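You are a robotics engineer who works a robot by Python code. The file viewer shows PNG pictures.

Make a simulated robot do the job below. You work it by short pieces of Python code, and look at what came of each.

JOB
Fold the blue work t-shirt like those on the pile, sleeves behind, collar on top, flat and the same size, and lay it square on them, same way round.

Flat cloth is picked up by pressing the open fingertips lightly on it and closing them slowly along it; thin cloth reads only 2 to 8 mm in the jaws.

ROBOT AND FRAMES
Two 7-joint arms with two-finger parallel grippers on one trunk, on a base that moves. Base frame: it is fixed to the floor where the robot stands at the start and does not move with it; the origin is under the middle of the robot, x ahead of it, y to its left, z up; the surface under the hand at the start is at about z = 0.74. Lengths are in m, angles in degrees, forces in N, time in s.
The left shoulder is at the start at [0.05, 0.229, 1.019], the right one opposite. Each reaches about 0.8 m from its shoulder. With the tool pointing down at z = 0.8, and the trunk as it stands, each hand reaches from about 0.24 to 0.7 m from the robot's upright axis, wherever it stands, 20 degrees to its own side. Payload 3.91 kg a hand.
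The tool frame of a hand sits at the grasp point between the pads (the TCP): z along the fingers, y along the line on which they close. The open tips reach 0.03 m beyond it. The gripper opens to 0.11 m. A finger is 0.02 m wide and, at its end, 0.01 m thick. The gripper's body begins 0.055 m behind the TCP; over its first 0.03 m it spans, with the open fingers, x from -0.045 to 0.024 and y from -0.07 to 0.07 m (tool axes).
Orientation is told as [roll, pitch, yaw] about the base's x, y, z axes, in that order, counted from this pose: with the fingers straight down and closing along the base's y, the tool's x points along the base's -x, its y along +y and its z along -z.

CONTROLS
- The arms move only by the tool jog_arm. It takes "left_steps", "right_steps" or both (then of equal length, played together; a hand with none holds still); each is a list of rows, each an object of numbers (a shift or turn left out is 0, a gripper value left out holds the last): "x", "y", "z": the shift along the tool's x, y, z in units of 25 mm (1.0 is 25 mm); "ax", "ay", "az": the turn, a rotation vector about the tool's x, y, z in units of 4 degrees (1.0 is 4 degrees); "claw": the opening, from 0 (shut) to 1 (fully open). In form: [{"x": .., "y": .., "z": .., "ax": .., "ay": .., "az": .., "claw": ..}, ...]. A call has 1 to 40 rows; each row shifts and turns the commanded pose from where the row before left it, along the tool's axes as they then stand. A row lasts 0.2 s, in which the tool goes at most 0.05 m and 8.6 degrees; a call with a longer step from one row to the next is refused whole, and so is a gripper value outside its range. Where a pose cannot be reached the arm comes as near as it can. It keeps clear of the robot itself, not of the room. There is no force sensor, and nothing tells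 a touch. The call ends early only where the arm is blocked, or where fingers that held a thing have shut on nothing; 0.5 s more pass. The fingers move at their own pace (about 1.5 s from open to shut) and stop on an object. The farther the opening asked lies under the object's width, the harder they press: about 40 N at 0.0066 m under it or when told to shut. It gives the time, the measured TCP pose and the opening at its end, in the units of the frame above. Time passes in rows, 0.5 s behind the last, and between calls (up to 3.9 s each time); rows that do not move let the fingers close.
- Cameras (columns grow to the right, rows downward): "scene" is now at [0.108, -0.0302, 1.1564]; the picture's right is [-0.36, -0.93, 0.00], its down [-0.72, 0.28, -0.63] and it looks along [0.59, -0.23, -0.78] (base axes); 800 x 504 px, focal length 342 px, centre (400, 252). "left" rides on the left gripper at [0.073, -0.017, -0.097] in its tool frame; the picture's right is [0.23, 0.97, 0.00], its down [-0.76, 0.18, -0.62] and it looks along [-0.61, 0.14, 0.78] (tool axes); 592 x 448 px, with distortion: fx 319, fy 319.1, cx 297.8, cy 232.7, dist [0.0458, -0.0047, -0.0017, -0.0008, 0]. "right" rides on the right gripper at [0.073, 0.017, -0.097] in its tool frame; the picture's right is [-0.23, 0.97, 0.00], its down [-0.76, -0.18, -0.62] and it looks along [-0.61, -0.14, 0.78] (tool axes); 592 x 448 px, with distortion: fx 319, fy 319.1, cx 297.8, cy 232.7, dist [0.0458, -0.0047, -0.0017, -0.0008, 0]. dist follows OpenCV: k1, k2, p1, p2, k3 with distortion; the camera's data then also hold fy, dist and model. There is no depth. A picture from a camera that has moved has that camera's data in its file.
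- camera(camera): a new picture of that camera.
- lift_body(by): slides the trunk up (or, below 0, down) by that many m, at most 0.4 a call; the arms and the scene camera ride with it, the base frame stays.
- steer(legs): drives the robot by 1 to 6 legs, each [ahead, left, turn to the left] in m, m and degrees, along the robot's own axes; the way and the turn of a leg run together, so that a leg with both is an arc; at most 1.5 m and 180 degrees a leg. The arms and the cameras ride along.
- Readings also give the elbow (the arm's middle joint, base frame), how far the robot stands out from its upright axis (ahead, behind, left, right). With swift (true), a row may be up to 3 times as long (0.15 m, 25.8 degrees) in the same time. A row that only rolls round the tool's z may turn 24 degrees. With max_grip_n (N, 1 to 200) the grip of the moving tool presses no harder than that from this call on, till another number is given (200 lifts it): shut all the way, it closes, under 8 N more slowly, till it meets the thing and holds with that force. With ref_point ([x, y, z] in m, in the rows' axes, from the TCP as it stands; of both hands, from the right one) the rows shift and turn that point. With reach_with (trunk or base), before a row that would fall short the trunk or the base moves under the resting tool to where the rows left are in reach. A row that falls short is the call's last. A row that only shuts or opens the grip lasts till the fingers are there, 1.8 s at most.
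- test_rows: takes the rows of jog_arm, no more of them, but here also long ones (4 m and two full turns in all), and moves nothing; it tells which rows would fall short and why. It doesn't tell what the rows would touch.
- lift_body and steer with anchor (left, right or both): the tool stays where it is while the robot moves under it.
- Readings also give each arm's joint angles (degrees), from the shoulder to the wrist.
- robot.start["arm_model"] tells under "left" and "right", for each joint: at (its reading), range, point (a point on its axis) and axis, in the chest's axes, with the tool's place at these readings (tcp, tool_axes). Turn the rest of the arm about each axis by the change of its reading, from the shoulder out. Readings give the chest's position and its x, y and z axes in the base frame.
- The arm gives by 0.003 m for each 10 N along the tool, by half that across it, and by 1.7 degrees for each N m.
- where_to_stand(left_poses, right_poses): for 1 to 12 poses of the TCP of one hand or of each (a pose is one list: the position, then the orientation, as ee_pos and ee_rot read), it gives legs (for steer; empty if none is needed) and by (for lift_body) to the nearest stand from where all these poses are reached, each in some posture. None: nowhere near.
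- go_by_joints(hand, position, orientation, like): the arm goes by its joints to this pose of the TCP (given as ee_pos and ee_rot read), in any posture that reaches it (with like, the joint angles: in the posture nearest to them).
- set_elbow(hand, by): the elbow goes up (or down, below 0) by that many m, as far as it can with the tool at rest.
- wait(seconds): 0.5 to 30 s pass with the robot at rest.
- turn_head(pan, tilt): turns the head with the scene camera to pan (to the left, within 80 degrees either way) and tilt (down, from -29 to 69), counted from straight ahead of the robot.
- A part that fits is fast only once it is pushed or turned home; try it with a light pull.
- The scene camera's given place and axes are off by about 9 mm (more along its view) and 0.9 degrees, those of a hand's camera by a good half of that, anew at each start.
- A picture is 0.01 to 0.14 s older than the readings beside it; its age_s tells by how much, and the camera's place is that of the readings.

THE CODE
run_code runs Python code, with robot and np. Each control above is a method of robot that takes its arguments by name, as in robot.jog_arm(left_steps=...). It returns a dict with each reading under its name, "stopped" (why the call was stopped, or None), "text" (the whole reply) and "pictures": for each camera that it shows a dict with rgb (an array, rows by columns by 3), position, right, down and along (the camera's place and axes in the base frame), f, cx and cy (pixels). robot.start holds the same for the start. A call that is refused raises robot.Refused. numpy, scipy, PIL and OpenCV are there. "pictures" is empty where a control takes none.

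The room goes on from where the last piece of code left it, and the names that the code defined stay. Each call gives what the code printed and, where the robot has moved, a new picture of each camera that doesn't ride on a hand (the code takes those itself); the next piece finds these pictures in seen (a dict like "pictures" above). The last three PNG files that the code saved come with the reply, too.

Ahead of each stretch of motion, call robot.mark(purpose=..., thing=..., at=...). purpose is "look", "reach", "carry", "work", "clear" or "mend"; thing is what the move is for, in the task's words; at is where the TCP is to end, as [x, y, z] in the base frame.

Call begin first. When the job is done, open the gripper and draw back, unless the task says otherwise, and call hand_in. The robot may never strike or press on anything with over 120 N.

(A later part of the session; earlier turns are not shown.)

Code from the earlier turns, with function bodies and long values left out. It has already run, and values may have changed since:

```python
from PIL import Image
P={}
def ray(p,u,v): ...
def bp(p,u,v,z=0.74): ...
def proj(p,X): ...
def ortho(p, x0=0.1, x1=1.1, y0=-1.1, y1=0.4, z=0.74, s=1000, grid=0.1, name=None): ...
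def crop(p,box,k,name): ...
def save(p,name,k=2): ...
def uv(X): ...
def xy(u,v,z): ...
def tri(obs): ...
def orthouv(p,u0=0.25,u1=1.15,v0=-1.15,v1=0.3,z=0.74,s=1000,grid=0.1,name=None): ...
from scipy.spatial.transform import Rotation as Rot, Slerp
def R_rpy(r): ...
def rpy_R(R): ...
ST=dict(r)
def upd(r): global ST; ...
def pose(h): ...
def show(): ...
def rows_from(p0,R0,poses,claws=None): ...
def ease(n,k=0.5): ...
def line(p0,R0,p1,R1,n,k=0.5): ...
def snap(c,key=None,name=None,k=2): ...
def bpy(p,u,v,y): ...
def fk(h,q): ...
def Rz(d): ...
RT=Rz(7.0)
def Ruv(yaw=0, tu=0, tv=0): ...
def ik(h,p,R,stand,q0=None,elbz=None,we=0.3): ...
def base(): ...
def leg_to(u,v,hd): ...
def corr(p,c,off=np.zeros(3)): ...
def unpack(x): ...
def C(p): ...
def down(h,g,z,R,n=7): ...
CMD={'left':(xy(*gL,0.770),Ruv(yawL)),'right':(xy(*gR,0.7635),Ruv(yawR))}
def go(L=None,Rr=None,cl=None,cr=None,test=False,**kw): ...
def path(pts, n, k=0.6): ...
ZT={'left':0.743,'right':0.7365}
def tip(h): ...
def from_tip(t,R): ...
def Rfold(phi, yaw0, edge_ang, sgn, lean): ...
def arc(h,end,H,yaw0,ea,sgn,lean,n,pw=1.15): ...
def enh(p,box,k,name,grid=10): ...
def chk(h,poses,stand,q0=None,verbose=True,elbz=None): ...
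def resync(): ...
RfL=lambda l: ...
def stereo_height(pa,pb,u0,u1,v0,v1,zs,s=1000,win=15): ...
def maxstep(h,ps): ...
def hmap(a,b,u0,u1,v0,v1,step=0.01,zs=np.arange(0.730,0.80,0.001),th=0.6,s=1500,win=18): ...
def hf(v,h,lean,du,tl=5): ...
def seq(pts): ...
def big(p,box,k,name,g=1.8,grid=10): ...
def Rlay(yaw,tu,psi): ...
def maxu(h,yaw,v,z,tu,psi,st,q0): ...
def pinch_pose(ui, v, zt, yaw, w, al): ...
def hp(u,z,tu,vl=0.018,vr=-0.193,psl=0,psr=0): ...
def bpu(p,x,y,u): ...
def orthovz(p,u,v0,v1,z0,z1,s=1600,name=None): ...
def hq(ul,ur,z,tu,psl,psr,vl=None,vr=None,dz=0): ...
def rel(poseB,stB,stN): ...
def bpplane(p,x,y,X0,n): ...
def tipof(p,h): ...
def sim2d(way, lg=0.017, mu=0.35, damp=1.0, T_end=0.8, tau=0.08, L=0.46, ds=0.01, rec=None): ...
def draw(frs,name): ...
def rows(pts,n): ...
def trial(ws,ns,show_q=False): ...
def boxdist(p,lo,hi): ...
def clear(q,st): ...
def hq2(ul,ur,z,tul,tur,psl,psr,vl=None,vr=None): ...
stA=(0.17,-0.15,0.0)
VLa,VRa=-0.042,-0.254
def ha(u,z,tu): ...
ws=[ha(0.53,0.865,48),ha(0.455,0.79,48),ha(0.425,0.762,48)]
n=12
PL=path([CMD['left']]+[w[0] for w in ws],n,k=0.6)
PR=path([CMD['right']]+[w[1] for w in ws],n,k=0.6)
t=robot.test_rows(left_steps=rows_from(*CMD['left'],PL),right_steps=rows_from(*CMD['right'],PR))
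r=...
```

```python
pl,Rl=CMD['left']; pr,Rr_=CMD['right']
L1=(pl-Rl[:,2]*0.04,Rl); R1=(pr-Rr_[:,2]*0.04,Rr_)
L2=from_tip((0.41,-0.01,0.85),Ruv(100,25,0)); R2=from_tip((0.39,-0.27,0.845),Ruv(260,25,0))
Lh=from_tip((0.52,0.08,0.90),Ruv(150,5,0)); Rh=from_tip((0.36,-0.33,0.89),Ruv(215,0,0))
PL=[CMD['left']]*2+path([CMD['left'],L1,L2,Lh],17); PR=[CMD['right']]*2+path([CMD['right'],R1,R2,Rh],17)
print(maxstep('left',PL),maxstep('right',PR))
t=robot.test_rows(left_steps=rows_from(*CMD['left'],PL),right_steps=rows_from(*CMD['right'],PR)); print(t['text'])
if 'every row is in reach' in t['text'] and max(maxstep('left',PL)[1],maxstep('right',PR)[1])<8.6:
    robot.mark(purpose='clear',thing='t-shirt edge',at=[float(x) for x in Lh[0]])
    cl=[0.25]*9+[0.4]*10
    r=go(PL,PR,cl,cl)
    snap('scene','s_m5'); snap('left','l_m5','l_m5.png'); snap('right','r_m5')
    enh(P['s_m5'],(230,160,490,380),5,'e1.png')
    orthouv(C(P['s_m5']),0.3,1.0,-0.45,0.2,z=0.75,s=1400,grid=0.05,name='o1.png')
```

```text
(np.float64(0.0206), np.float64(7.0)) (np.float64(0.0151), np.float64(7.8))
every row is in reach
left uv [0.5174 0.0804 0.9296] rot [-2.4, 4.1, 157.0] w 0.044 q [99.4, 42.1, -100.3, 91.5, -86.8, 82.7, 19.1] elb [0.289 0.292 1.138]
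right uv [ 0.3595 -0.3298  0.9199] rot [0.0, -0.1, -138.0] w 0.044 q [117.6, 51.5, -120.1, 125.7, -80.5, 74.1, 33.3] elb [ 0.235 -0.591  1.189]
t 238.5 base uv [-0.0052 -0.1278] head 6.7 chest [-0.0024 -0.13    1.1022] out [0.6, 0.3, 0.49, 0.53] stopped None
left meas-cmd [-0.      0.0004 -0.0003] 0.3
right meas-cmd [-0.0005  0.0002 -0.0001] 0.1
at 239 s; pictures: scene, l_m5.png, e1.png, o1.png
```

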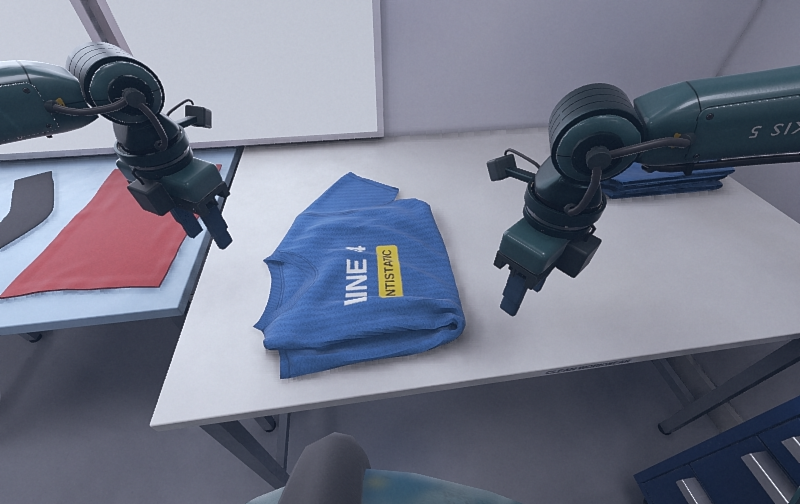

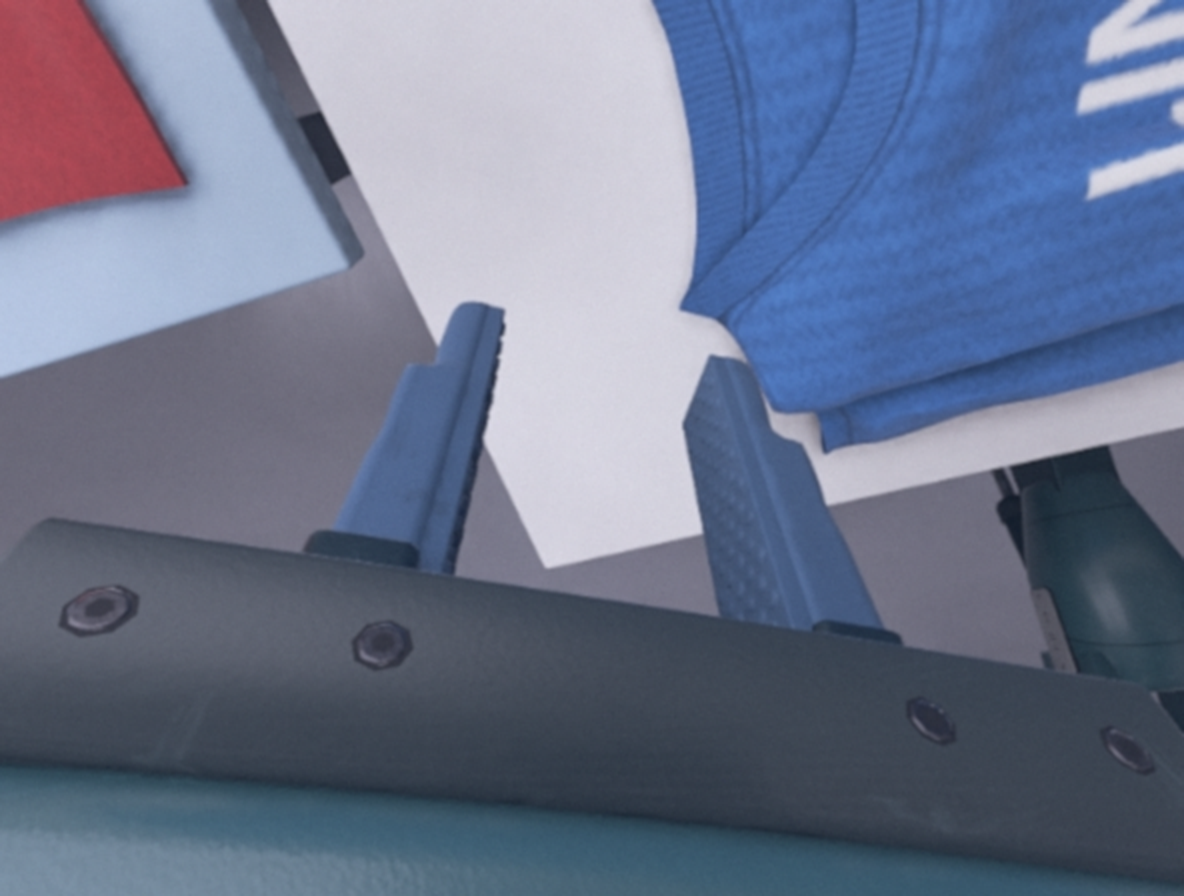

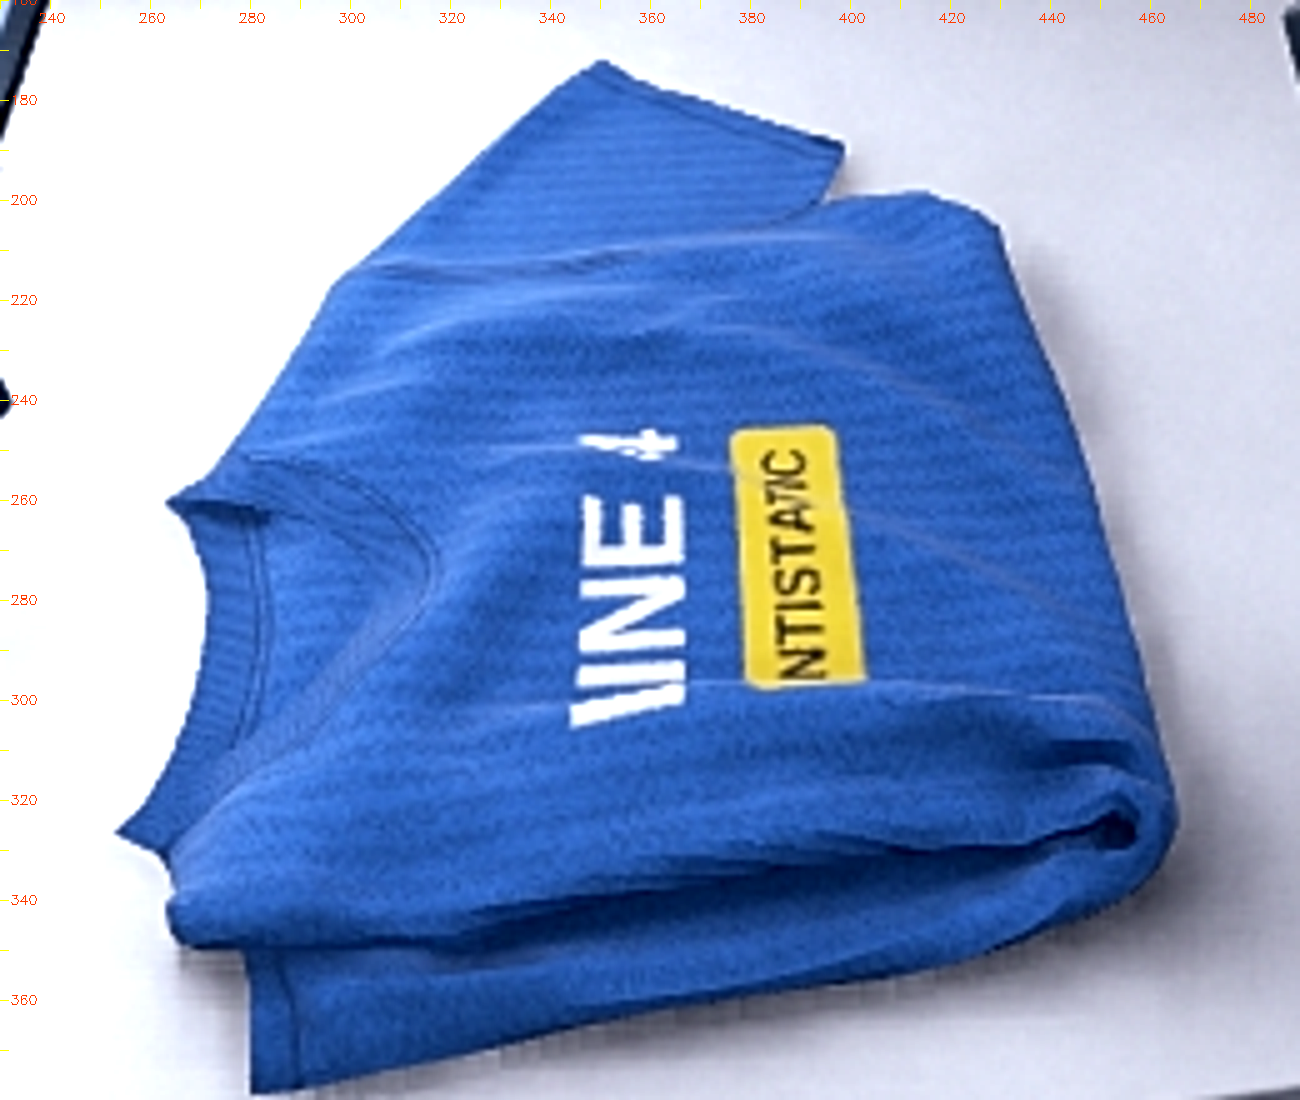

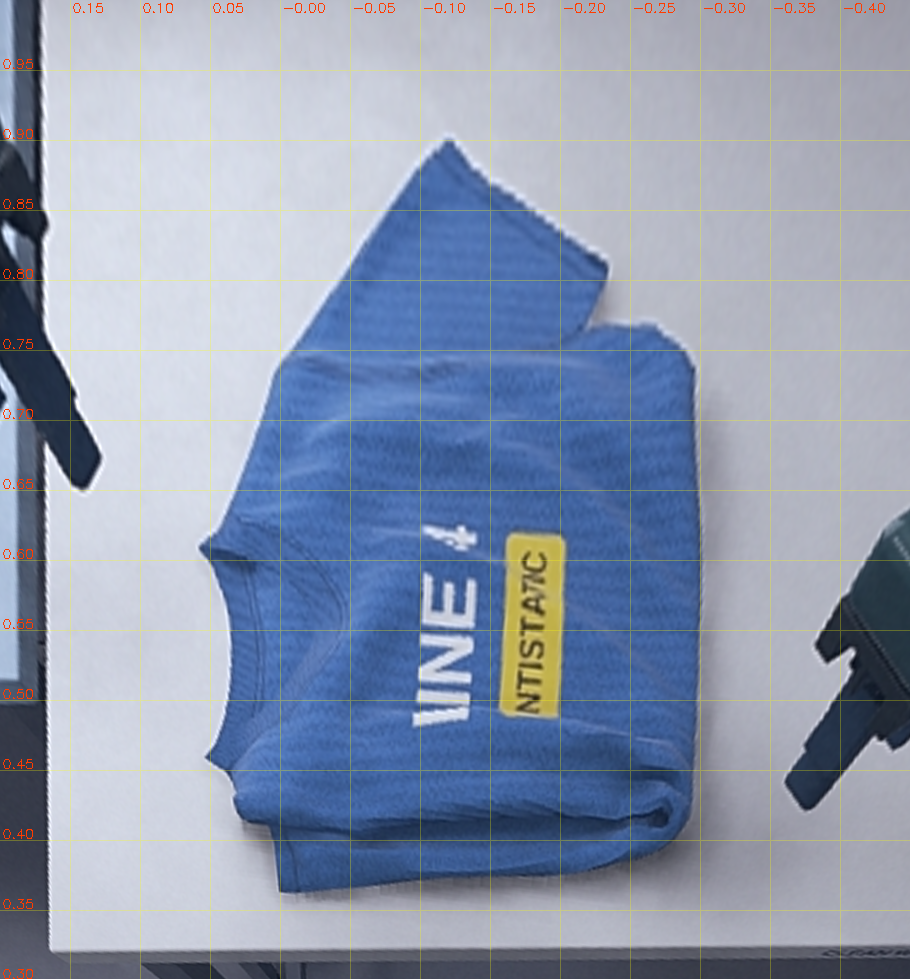

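```python
def BL(v,h,tv,u=0.772,tu=30): return from_tip((u,v,ZT['left']+0.005+h),Ruv(180,tu,tv))
def BR(v,h,tv,u=0.43,tu=0): return from_tip((u,v,ZT['right']+h),Ruv(180,tu,tv))
for s0 in[(0.125,-0.08,-6),(0.11,-0.06,-8),(0.125,-0.08,-10)]:
    s1=(s0[0],s0[1]-0.41,s0[2]); print(s0)
    ql=np.array([85,25,-95,60,-90,60,50.]); qr=np.array([95,0,-110,100,-85,80,90.])
    for stn,l,r_ in[(s0,BL(-0.04,0,-10),BR(0.022,0.003,-12)),(s0,BL(-0.085,0.14,0),BR(-0.085,0.20,0)),(s1,BL(-0.495,0.14,0),BR(-0.495,0.2,0)),(s1,BL(-0.575,0.012,15),BR(-0.635,0.015,35))]:
        ql,e,ea,el=ik('left',*l,stn+(1.10,),q0=ql); qr,e2,ea2,er=ik('right',*r_,stn+(1.10,),q0=qr)
        print('  ',ql.round(0),round(e,3),qr.round(0),round(e2,3),er.round(2),clear(qr,stn+(1.10,)))
```

```text
(0.125, -0.08, -6)
   [  78.   25. -101.   73. -122.   49.   70.] 0.0 [  83.  -21. -112.   80.  -92.   82.   96.] 0.0 [ 0.44 -0.21  1.06] (np.float64(0.536), np.float64(0.652))
   [  92.   15.  -98.   72. -114.   71.   69.] 0.0 [101.  11. -89. 114. -79.  89.  97.] 0.0 [ 0.45 -0.39  1.16] (np.float64(0.511), np.float64(0.627))
   [  92.   15.  -98.   72. -114.   71.   69.] 0.0 [101.  11. -89. 114. -79.  89.  97.] 0.0 [ 0.45 -0.8   1.16] (np.float64(0.179), np.float64(0.243))
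   [  73.  -22.  -90.   18. -136.   70.   57.] 0.0 [  70.   61. -103.  123.  -91.   42.   47.] 0.0 [ 0.28 -1.    1.04] (np.float64(0.079), np.float64(0.066))
(0.11, -0.06, -8)
   [  78.   23. -102.   69. -121.   48.   70.] 0.0 [  83.  -19. -112.   80.  -93.   82.   93.] 0.0 [ 0.43 -0.21  1.06] (np.float64(0.555), np.float64(0.671))
   [  93.   13.  -99.   67. -112.   70.   68.] 0.0 [101.  13. -89. 113. -79.  89.  92.] 0.0 [ 0.42 -0.39  1.16] (np.float64(0.511), np.float64(0.626))
   [  93.   13.  -99.   67. -112.   70.   68.] 0.0 [101.  13. -89. 113. -79.  89.  92.] 0.0 [ 0.42 -0.8   1.16] (np.float64(0.188), np.float64(0.25))
   [  73.  -22.  -90.   15. -135.   67.   57.] 0.009 [ 69.  59. -99. 118. -85.  45.  40.] 0.0 [ 0.25 -0.98  1.03] (np.float64(0.066), np.float64(0.048))
(0.125, -0.08, -10)
   [  77.   31. -100.   78. -125.   50.   73.] 0.0 [  72.  -22. -103.   76. -105.   93.   91.] 0.0 [ 0.42 -0.23  1.01] (np.float64(0.535), np.float64(0.651))
   [  92.   22.  -97.   78. -115.   73.   72.] 0.0 [ 87.   5. -77. 111. -88. 103.  96.] 0.0 [ 0.44 -0.38  1.09] (np.float64(0.498), np.float64(0.621))
   [  92.   22.  -97.   78. -115.   73.   72.] 0.0 [ 87.   5. -77. 111. -88. 103.  96.] 0.0 [ 0.44 -0.79  1.09] (np.float64(0.158), np.float64(0.232))
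   [  78.  -11. -105.   35. -122.   72.   68.] 0.0 [ 53.  55. -81. 119. -95.  54.  45.] 0.0 [ 0.24 -0.99  0.99] (np.float64(0.026), np.float64(0.023))
at 239 s; pictures: none, as the robot has not moved
```

```python
robot.mark(purpose='reach',thing='t-shirt shoulders, to open the collar half',at=[float(x) for x in BL(-0.04,0,-10)[0]])
r=upd(robot.steer(legs=[leg_to(0.122,-0.078,-5.5)])); resync(); show()
snap('scene','s_n0')
Lp=BL(-0.03,0.06,-8); Rp=BR(0.027,0.06,-8); Rm=from_tip((0.44,-0.12,0.875),Ruv(195,0,-3))
n=12
PL=path([CMD['left'],Lp],n); PR=path([CMD['right'],Rm,Rp],n)
print(maxstep('left',PL),maxstep('right',PR))
t=robot.test_rows(left_steps=rows_from(*CMD['left'],PL),right_steps=rows_from(*CMD['right'],PR)); print(t['text'])
if 'every row is in reach' in t['text']:
    r=go(PL,PR,0.4,0.4)
    snap('scene','s_n1'); snap('left','l_n1','l_n1.png'); snap('right','r_n1','r_n1.png')
    a=orthouv(C(P['l_n1']),0.68,0.88,-0.13,0.07,z=0.745,s=3000,grid=0.02); b=orthouv(C(P['r_n1']),0.34,0.54,-0.08,0.12,z=0.75,s=3000,grid=0.02)
    Image.fromarray(np.hstack([a,b])).save('o1.png')
```

```text
left uv [0.6661 0.0805 0.9293] rot [-2.5, 4.1, 151.7] w 0.044 q [99.4, 42.1, -100.4, 91.6, -86.9, 82.7, 19.1] elb [0.458 0.313 1.138]
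right uv [ 0.4719 -0.3133  0.9192] rot [0.0, -0.1, -143.1] w 0.044 q [117.6, 51.5, -120.1, 125.7, -80.6, 74.1, 33.3] elb [ 0.324 -0.563  1.189]
t 240.1 base uv [ 0.1301 -0.0849] head 1.7 chest [ 0.1301 -0.0814  1.1022] out [0.6, 0.3, 0.49, 0.53] stopped None
(np.float64(0.0188), np.float64(4.9)) (np.float64(0.0393), np.float64(3.6))
every row is in reach
left uv [ 0.7574 -0.0261  0.8338] rot [8.7, 29.9, -170.7] w 0.044 q [84.8, 26.7, -101.5, 79.5, -118.1, 55.1, 70.0] elb [0.496 0.237 1.072]
right uv [0.4302 0.0307 0.8257] rot [8.0, -0.1, -173.2] w 0.044 q [97.7, -19.9, -112.0, 87.4, -79.6, 74.0, 98.4] elb [ 0.452 -0.218  1.133]
t 243.4 base uv [ 0.1307 -0.0847] head 1.7 chest [ 0.1302 -0.0813  1.1023] out [0.65, 0.3, 0.42, 0.3] stopped None
left meas-cmd [ 0.0003 -0.0001  0.0001] 0.1
right meas-cmd [ 0.0002 -0.0005 -0.0005] 0.2
Traceback (most recent call last):
  File "code116", line 14, in <module>
    Image.fromarray(np.hstack([a,b])).save('o1.png')
                    ~~~~~~~~~^^^^^^^
ValueError: all the input array dimensions except for the concatenation axis must match exactly, but along dimension 0, the array at index 0 has size 599 and the array at index 1 has size 600
at 243 s; pictures: scene, l_n1.png, r_n1.png
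```

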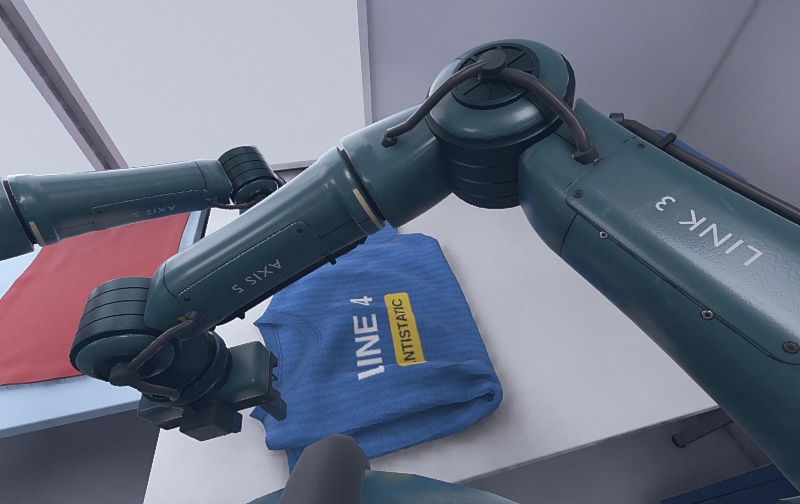

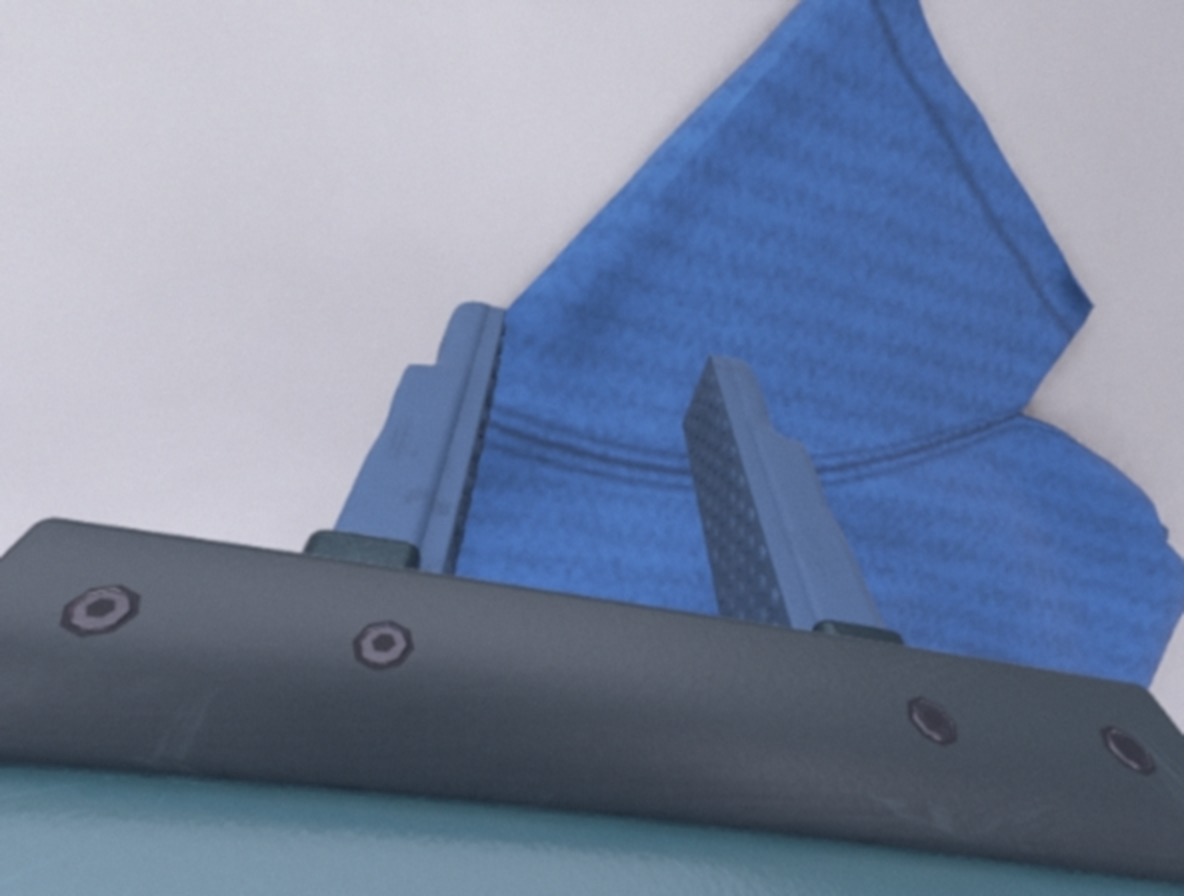

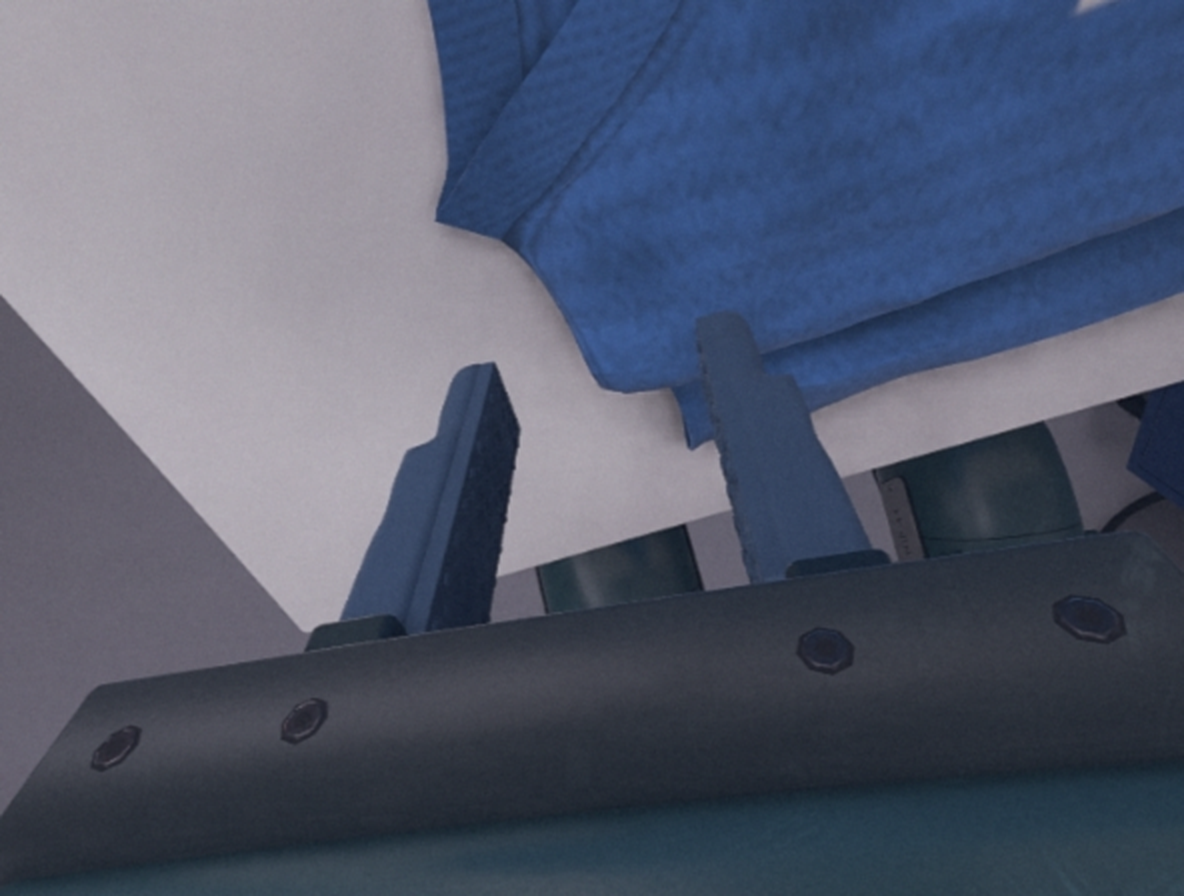

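```python
def hs(ims,name):
    H=min(i.shape[0] for i in ims); Image.fromarray(np.hstack([i[:H] for i in ims])).save(name)
a=orthouv(C(P['l_n1']),0.68,0.88,-0.13,0.07,z=0.748,s=3000,grid=0.02); b=orthouv(C(P['r_n1']),0.34,0.54,-0.08,0.12,z=0.75,s=3000,grid=0.02)
hs([a,b],'o1.png')
Rc=C(P['r_n1']); S=C(P['s_m5']); L5=C(P['l_m5'])
for n,a_,b_,c_ in[('neck',(218.5,110.5),(253,326.5),(341,154)),('sh corner',(303,195),(265,348.5),(388,205)),('hem corner',(346,224),(280.5,378.5),(413,226))]:
    X,e=tri([(Rc,*a_),(S,*b_),(L5,*c_)]); print(n,uv(X).round(3),e)
```

```text
neck [0.463 0.058 0.741] [array([ -4. , -11.6]), array([-1.3,  0.9]), array([3.1, 4.3])]
sh corner [0.409 0.027 0.76 ] [array([-1.6, -8. ]), array([-1.2,  0.4]), array([2.4, 3.8])]
hem corner [0.366 0.003 0.743] [array([-1.5, -6.5]), array([-1.1,  0.3]), array([2.2, 3.6])]
at 243 s; pictures: o1.png
```

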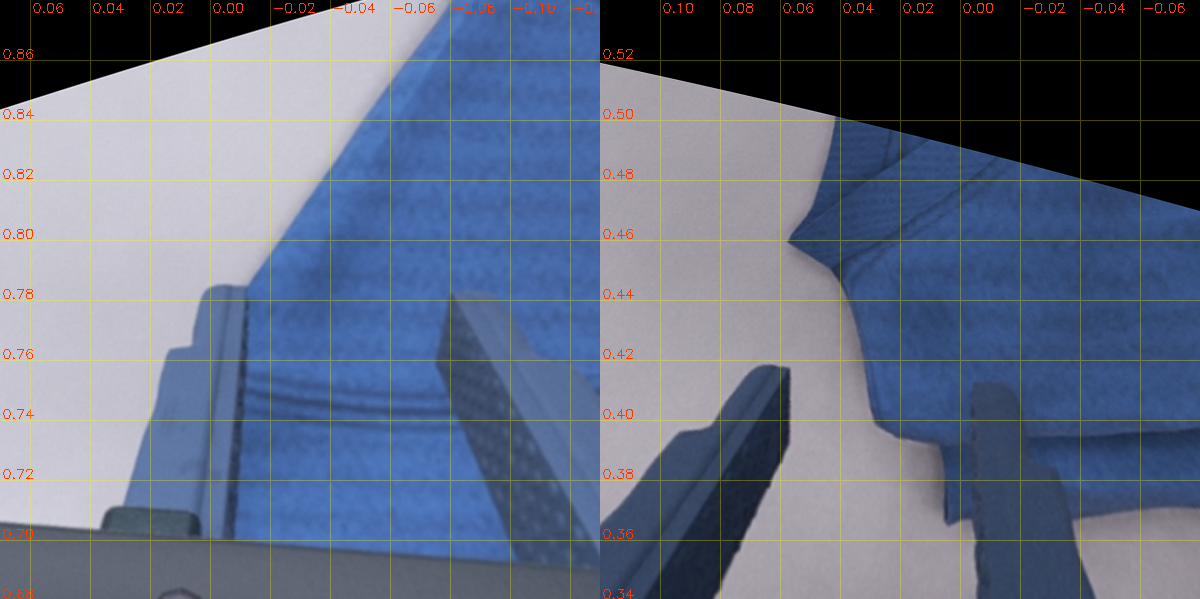

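```python
def pv(u,vi,zt,w,al,tu=0,sg=1,yaw=180):
    # pinch closing along v; inner pad at vi, outer finger on the sg side of it and lowest, at told height zt
    a=np.radians(al); t=np.radians(tu)
    R=Ruv(yaw,tu,0); R=(RT@Rot.from_rotvec(np.radians([-sg*al,0,0])).as_matrix()@RT.T)@R
    return from_tip((u,vi+sg*w/2*np.cos(a),zt+(w/2+0.008)*np.sin(a)+0.009*abs(np.sin(t))),R)
print(np.round(uv(pv(0.4,0,0.74,0.04,10)[1][:,2]),3))
ZL,ZR=ZT['left']-0.002,ZT['right']
gl=pv(0.79,-0.046,ZL,0.044,3,30); gr=pv(0.423,0.008,ZR+0.004,0.044,9)
PL=path([CMD['left'],(gl[0]+[0,0,0.025],gl[1]),gl],6); PR=path([CMD['right'],(gr[0]+[0,0,0.025],gr[1]),gr],6)
r=go(PL,PR)
snap('left','l_n2','l_n2.png'); snap('right','r_n2','r_n2.png')
```

```text
[-0.    -0.174 -0.985]
left uv [ 0.7758 -0.0227  0.7745] rot [3.3, 30.1, -171.4] w 0.044 q [80.0, 19.7, -105.4, 67.0, -120.6, 52.0, 69.6] elb [0.5   0.201 1.046]
right uv [0.4225 0.0339 0.7749] rot [8.9, 0.0, -173.0] w 0.044 q [83.3, -19.6, -111.0, 83.6, -92.9, 79.5, 99.5] elb [ 0.452 -0.219  1.063]
t 245.0 base uv [ 0.1307 -0.0847] head 1.7 chest [ 0.1297 -0.0815  1.103 ] out [0.66, 0.3, 0.38, 0.3] stopped None
left meas-cmd [ 0.0008 -0.      0.0015] 0.2
right meas-cmd [-0.0005 -0.0006  0.0001] 0.1
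at 245 s; pictures: scene, l_n2.png, r_n2.png
```

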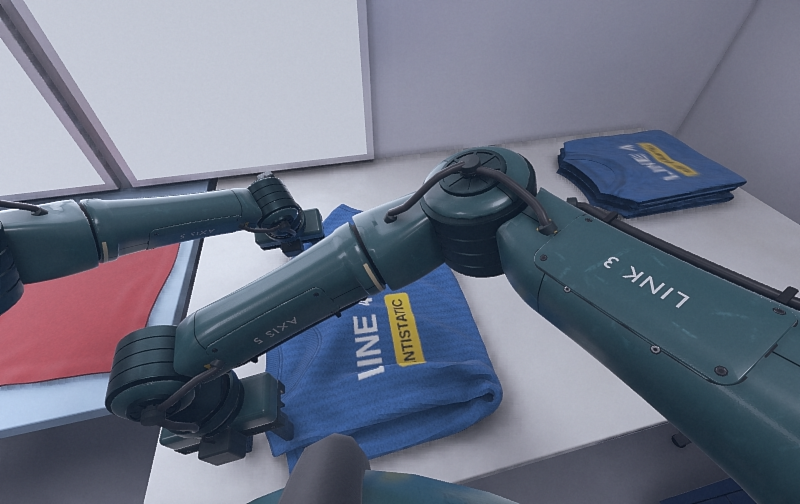

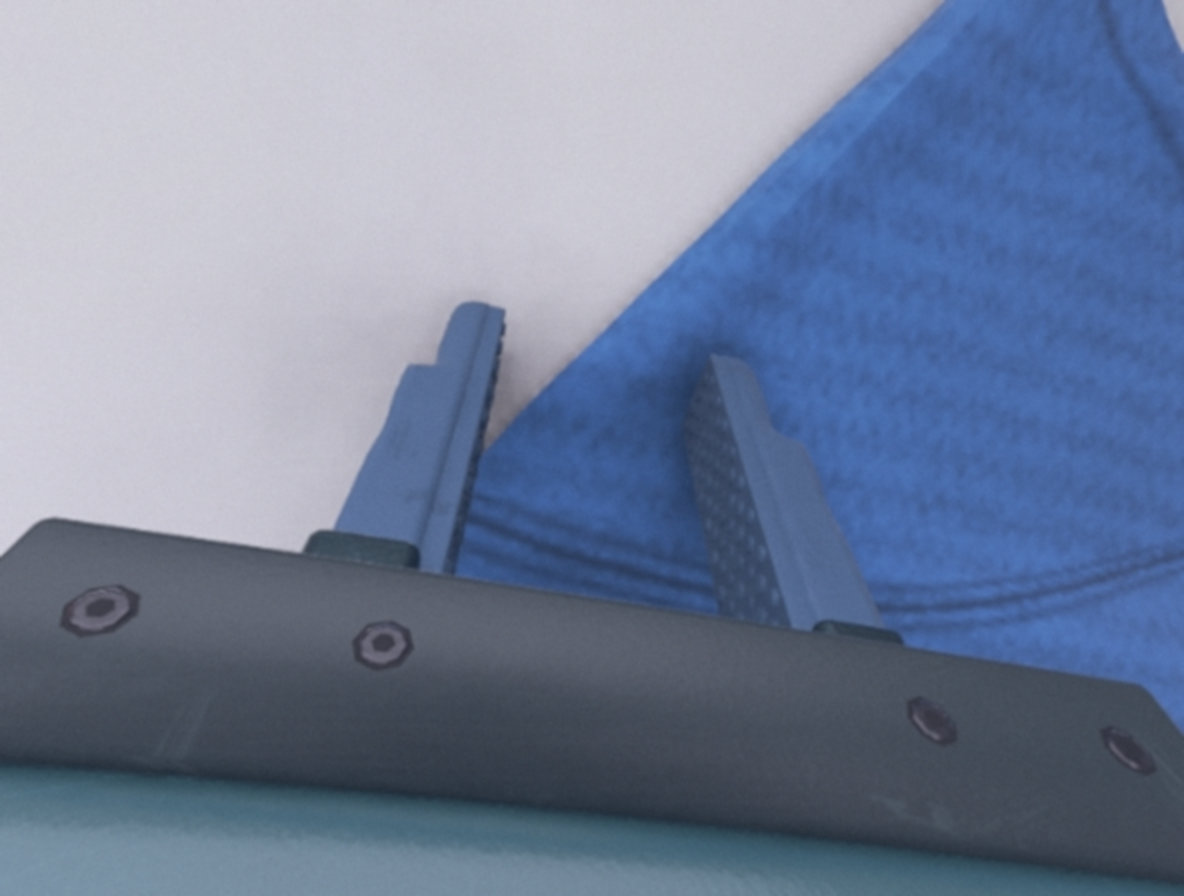

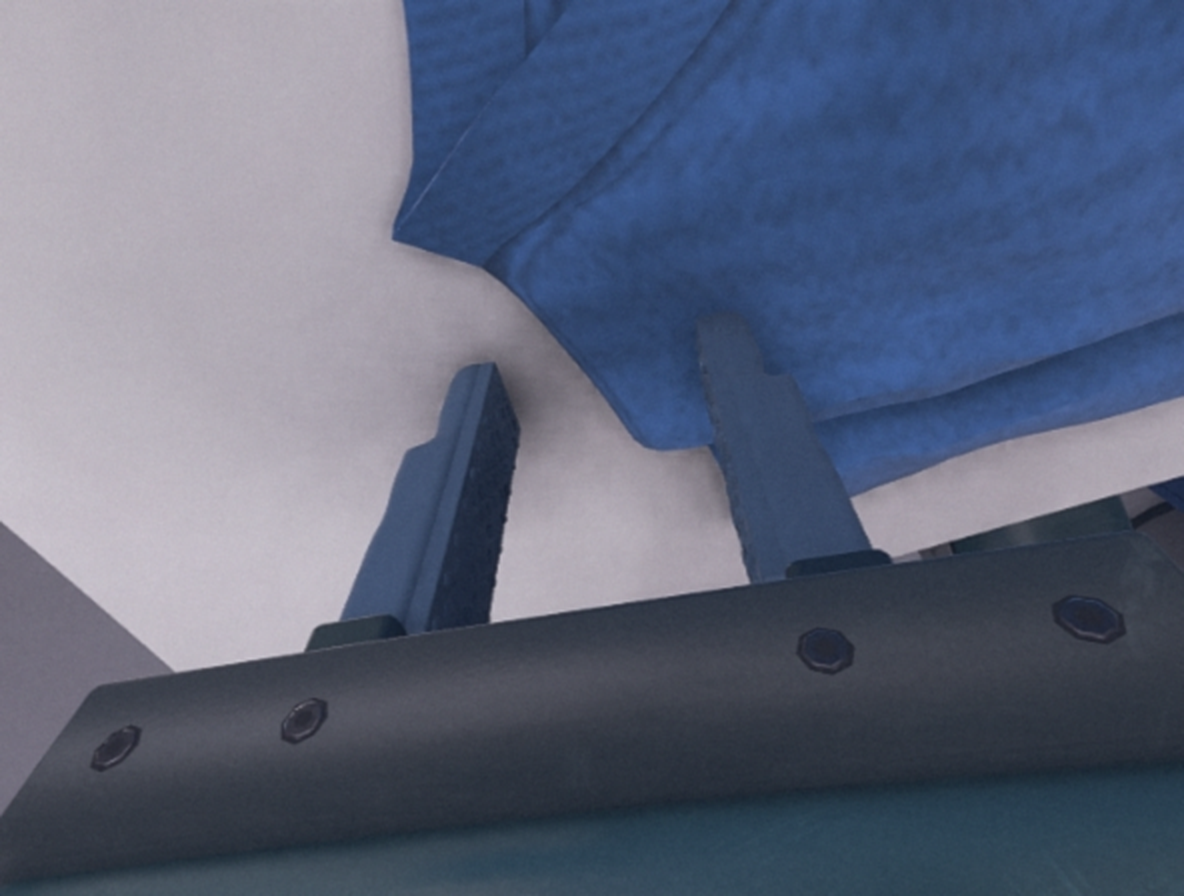

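```python
ws=[0.036,0.028,0.020,0.013,0.007,0.004]
PL=[pv(0.79,-0.046,ZL+0.0005,w,a,30) for w,a in zip(ws,[3.5,4,5,6,7,7])]
PR=[pv(0.423,0.008,ZR+z,w,a) for w,a,z in zip(ws,[9,11,12,13,13,13],[0.0015,0.0015,0.002,0.003,0.004,0.0045])]
cl=[0.4]+[w/0.11 for w in ws[:-2]]+[0.0,0.0]
r=go(PL+[PL[-1]],PR+[PR[-1]],cl,cl)
snap('left','l_n3'); snap('right','r_n3')
if r['stopped'] is None and min(ST['left_gripper_width'],ST['right_gripper_width'])>0.001:
    PL=path([CMD['left'],BL(-0.05,0.035,-5,0.79)],4); PR=path([CMD['right'],BR(0.003,0.05,-10,0.423)],4)
    robot.mark(purpose='mend',thing='collar half of the t-shirt, opened out',at=[float(x) for x in BL(-0.57,0.012,15,0.79)[0]])
    r=go(PL,PR)
snap('scene','s_n4'); snap('left','l_n4','l_n4.png'); snap('right','r_n4','r_n4.png')
```

```text
left uv [ 0.775  -0.0412  0.7744] rot [8.4, 29.8, -168.9] w 0.003 q [78.9, 19.0, -103.6, 66.4, -119.8, 49.4, 70.2] elb [0.5   0.198 1.041]
right uv [0.4232 0.0171 0.7736] rot [12.9, 0.1, -173.0] w 0.0 q [83.9, -19.4, -112.1, 84.0, -91.7, 82.2, 99.4] elb [ 0.452 -0.221  1.065]
t 246.8 base uv [ 0.1307 -0.0847] head 1.7 chest [ 0.1295 -0.0814  1.1028] out [0.66, 0.3, 0.38, 0.3] stopped None
left meas-cmd [-0.     -0.0003  0.0014] 0.3
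right meas-cmd [0.0002 0.0005 0.0011] 0.1
at 248 s; pictures: scene, l_n4.png, r_n4.png
```

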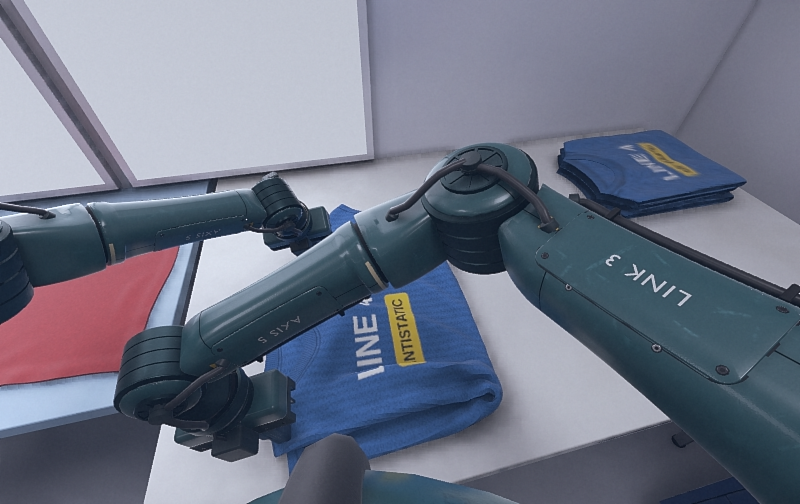

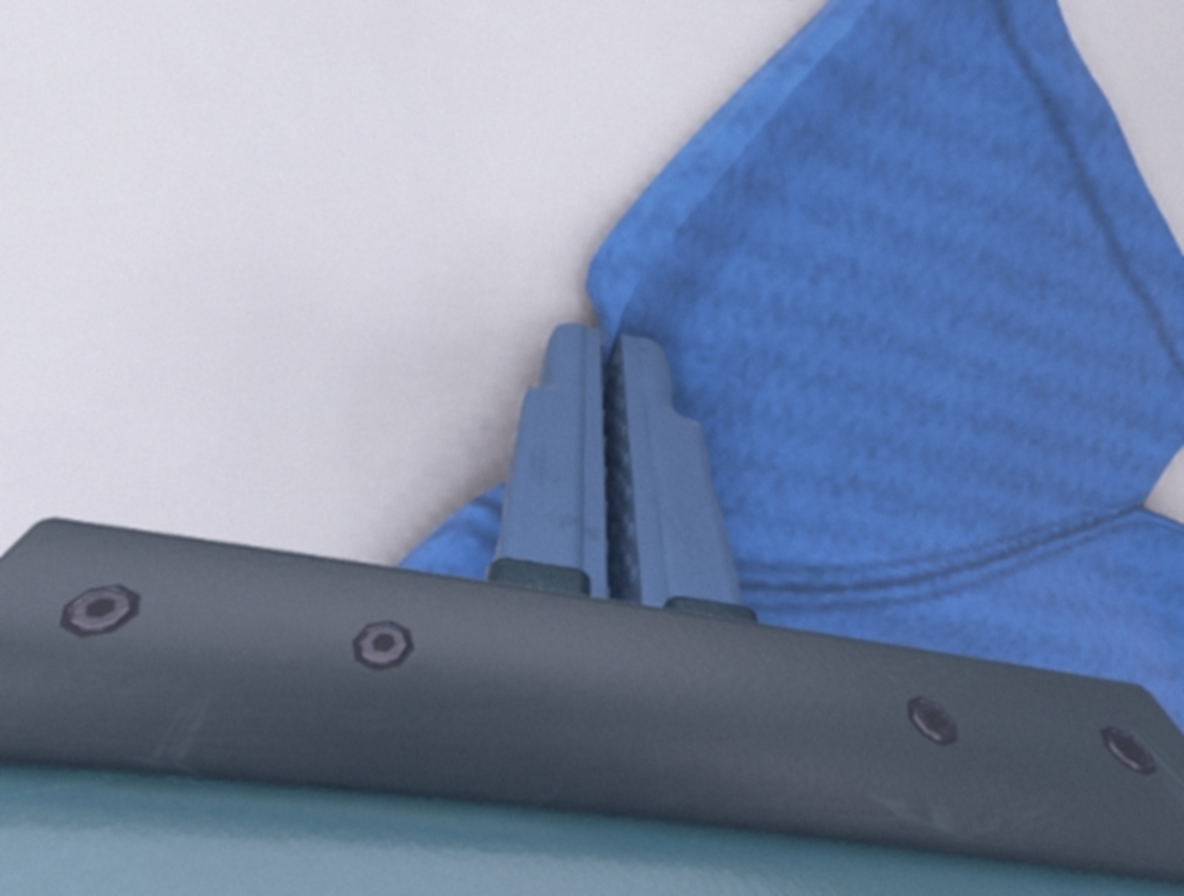

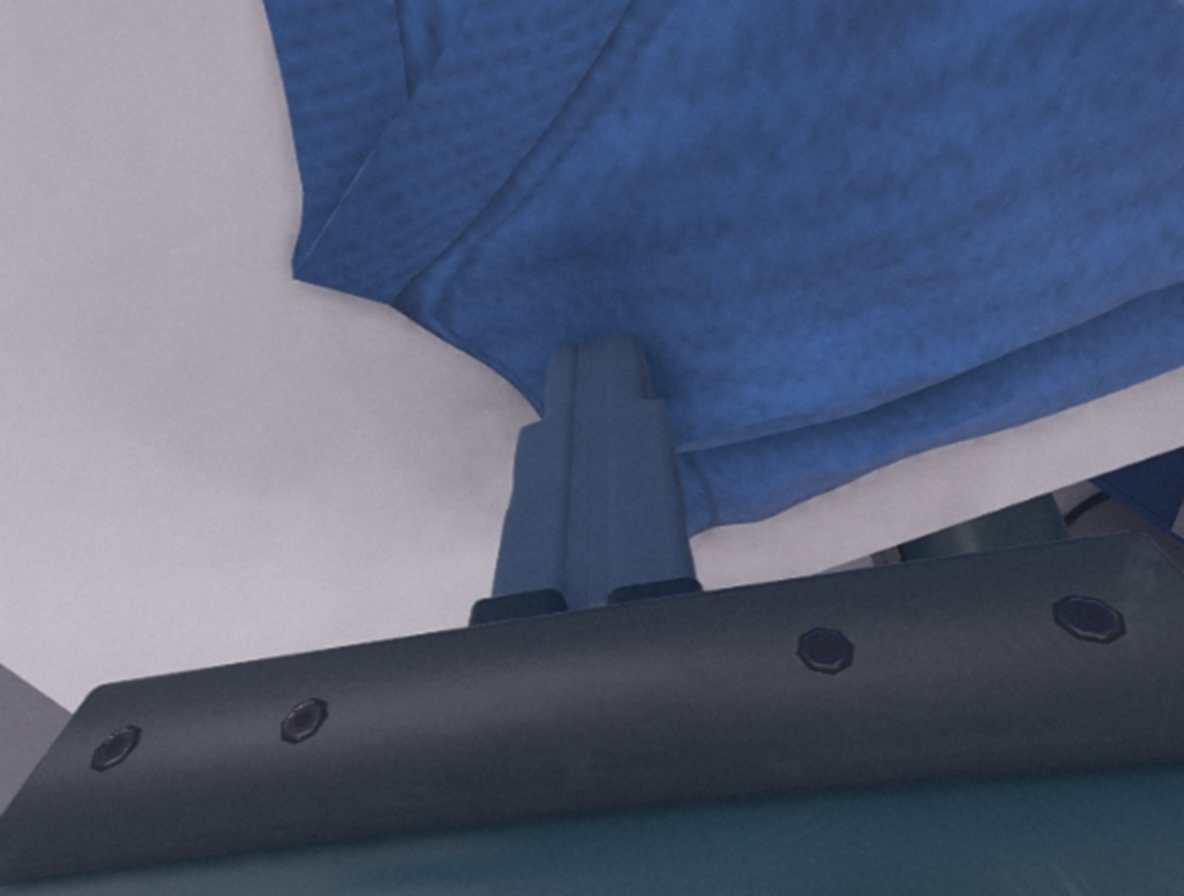

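```python
up_=pv(0.428,0.008,ZR+0.016,0.010,10); up2=pv(0.432,0.008,ZR+0.018,0.042,7)
gr=pv(0.432,0.009,ZR-0.003,0.042,6)
PR=[up_,up_,up2,up2]+line(*up2,*gr,3)
robot.mark(purpose='mend',thing='near shoulder of the t-shirt, gripped anew',at=[float(x) for x in gr[0]])
r=go(None,PR,None,[0,0.38,0.38,0.38,0.38,0.38,0.38])
snap('right','r_n5','r_n5.png')
```

```text
left uv [ 0.7744 -0.0413  0.7745] rot [8.4, 29.8, -168.9] w 0.003 q [78.8, 19.1, -103.7, 66.3, -119.9, 49.4, 70.2] elb [0.5   0.198 1.041]
right uv [0.4319 0.0323 0.7721] rot [6.6, 0.2, -173.0] w 0.0427 q [83.0, -17.9, -110.9, 83.8, -94.1, 77.4, 98.3] elb [ 0.454 -0.228  1.061]
t 250.4 base uv [ 0.1306 -0.0848] head 1.7 chest [ 0.129  -0.0817  1.1033] out [0.66, 0.3, 0.38, 0.3] stopped None
right meas-cmd [-0.0001 -0.0007  0.0057] 0.6
at 250 s; pictures: scene, r_n5.png
```

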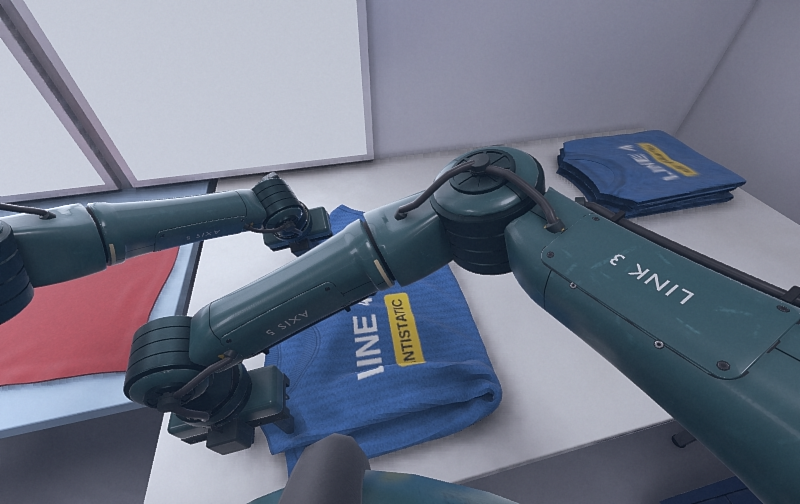

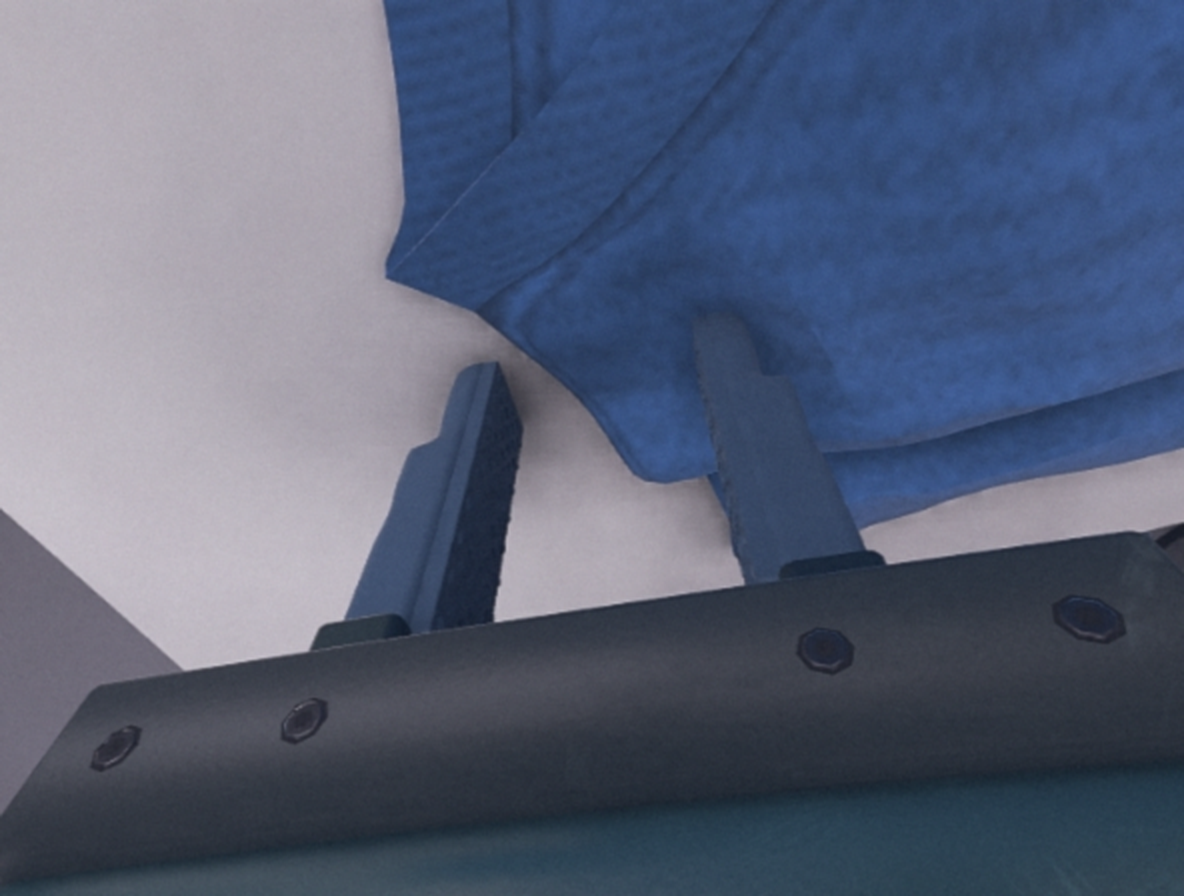

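```python
show()
```

```text
left uv [ 0.7744 -0.0413  0.7745] rot [8.4, 29.8, -168.9] w 0.003 q [78.8, 19.1, -103.7, 66.3, -119.9, 49.4, 70.2] elb [0.5   0.198 1.041]
right uv [0.4319 0.0323 0.7721] rot [6.6, 0.2, -173.0] w 0.0427 q [83.0, -17.9, -110.9, 83.8, -94.1, 77.4, 98.3] elb [ 0.454 -0.228  1.061]
t 250.4 base uv [ 0.1306 -0.0848] head 1.7 chest [ 0.129  -0.0817  1.1033] out [0.66, 0.3, 0.38, 0.3] stopped None
at 250 s; pictures: none, as the robot has not moved
```

```python
s=snap('scene','s_a'); r=snap('right','r_a','r_a.png',2); l=snap('left','l_a','l_a.png',2)
orthouv(C(s),0.3,1.1,-0.6,0.2,z=0.745,s=1200,grid=0.05,name='o_a.png')
```

```text
at 250 s; pictures: r_a.png, l_a.png, o_a.png
```

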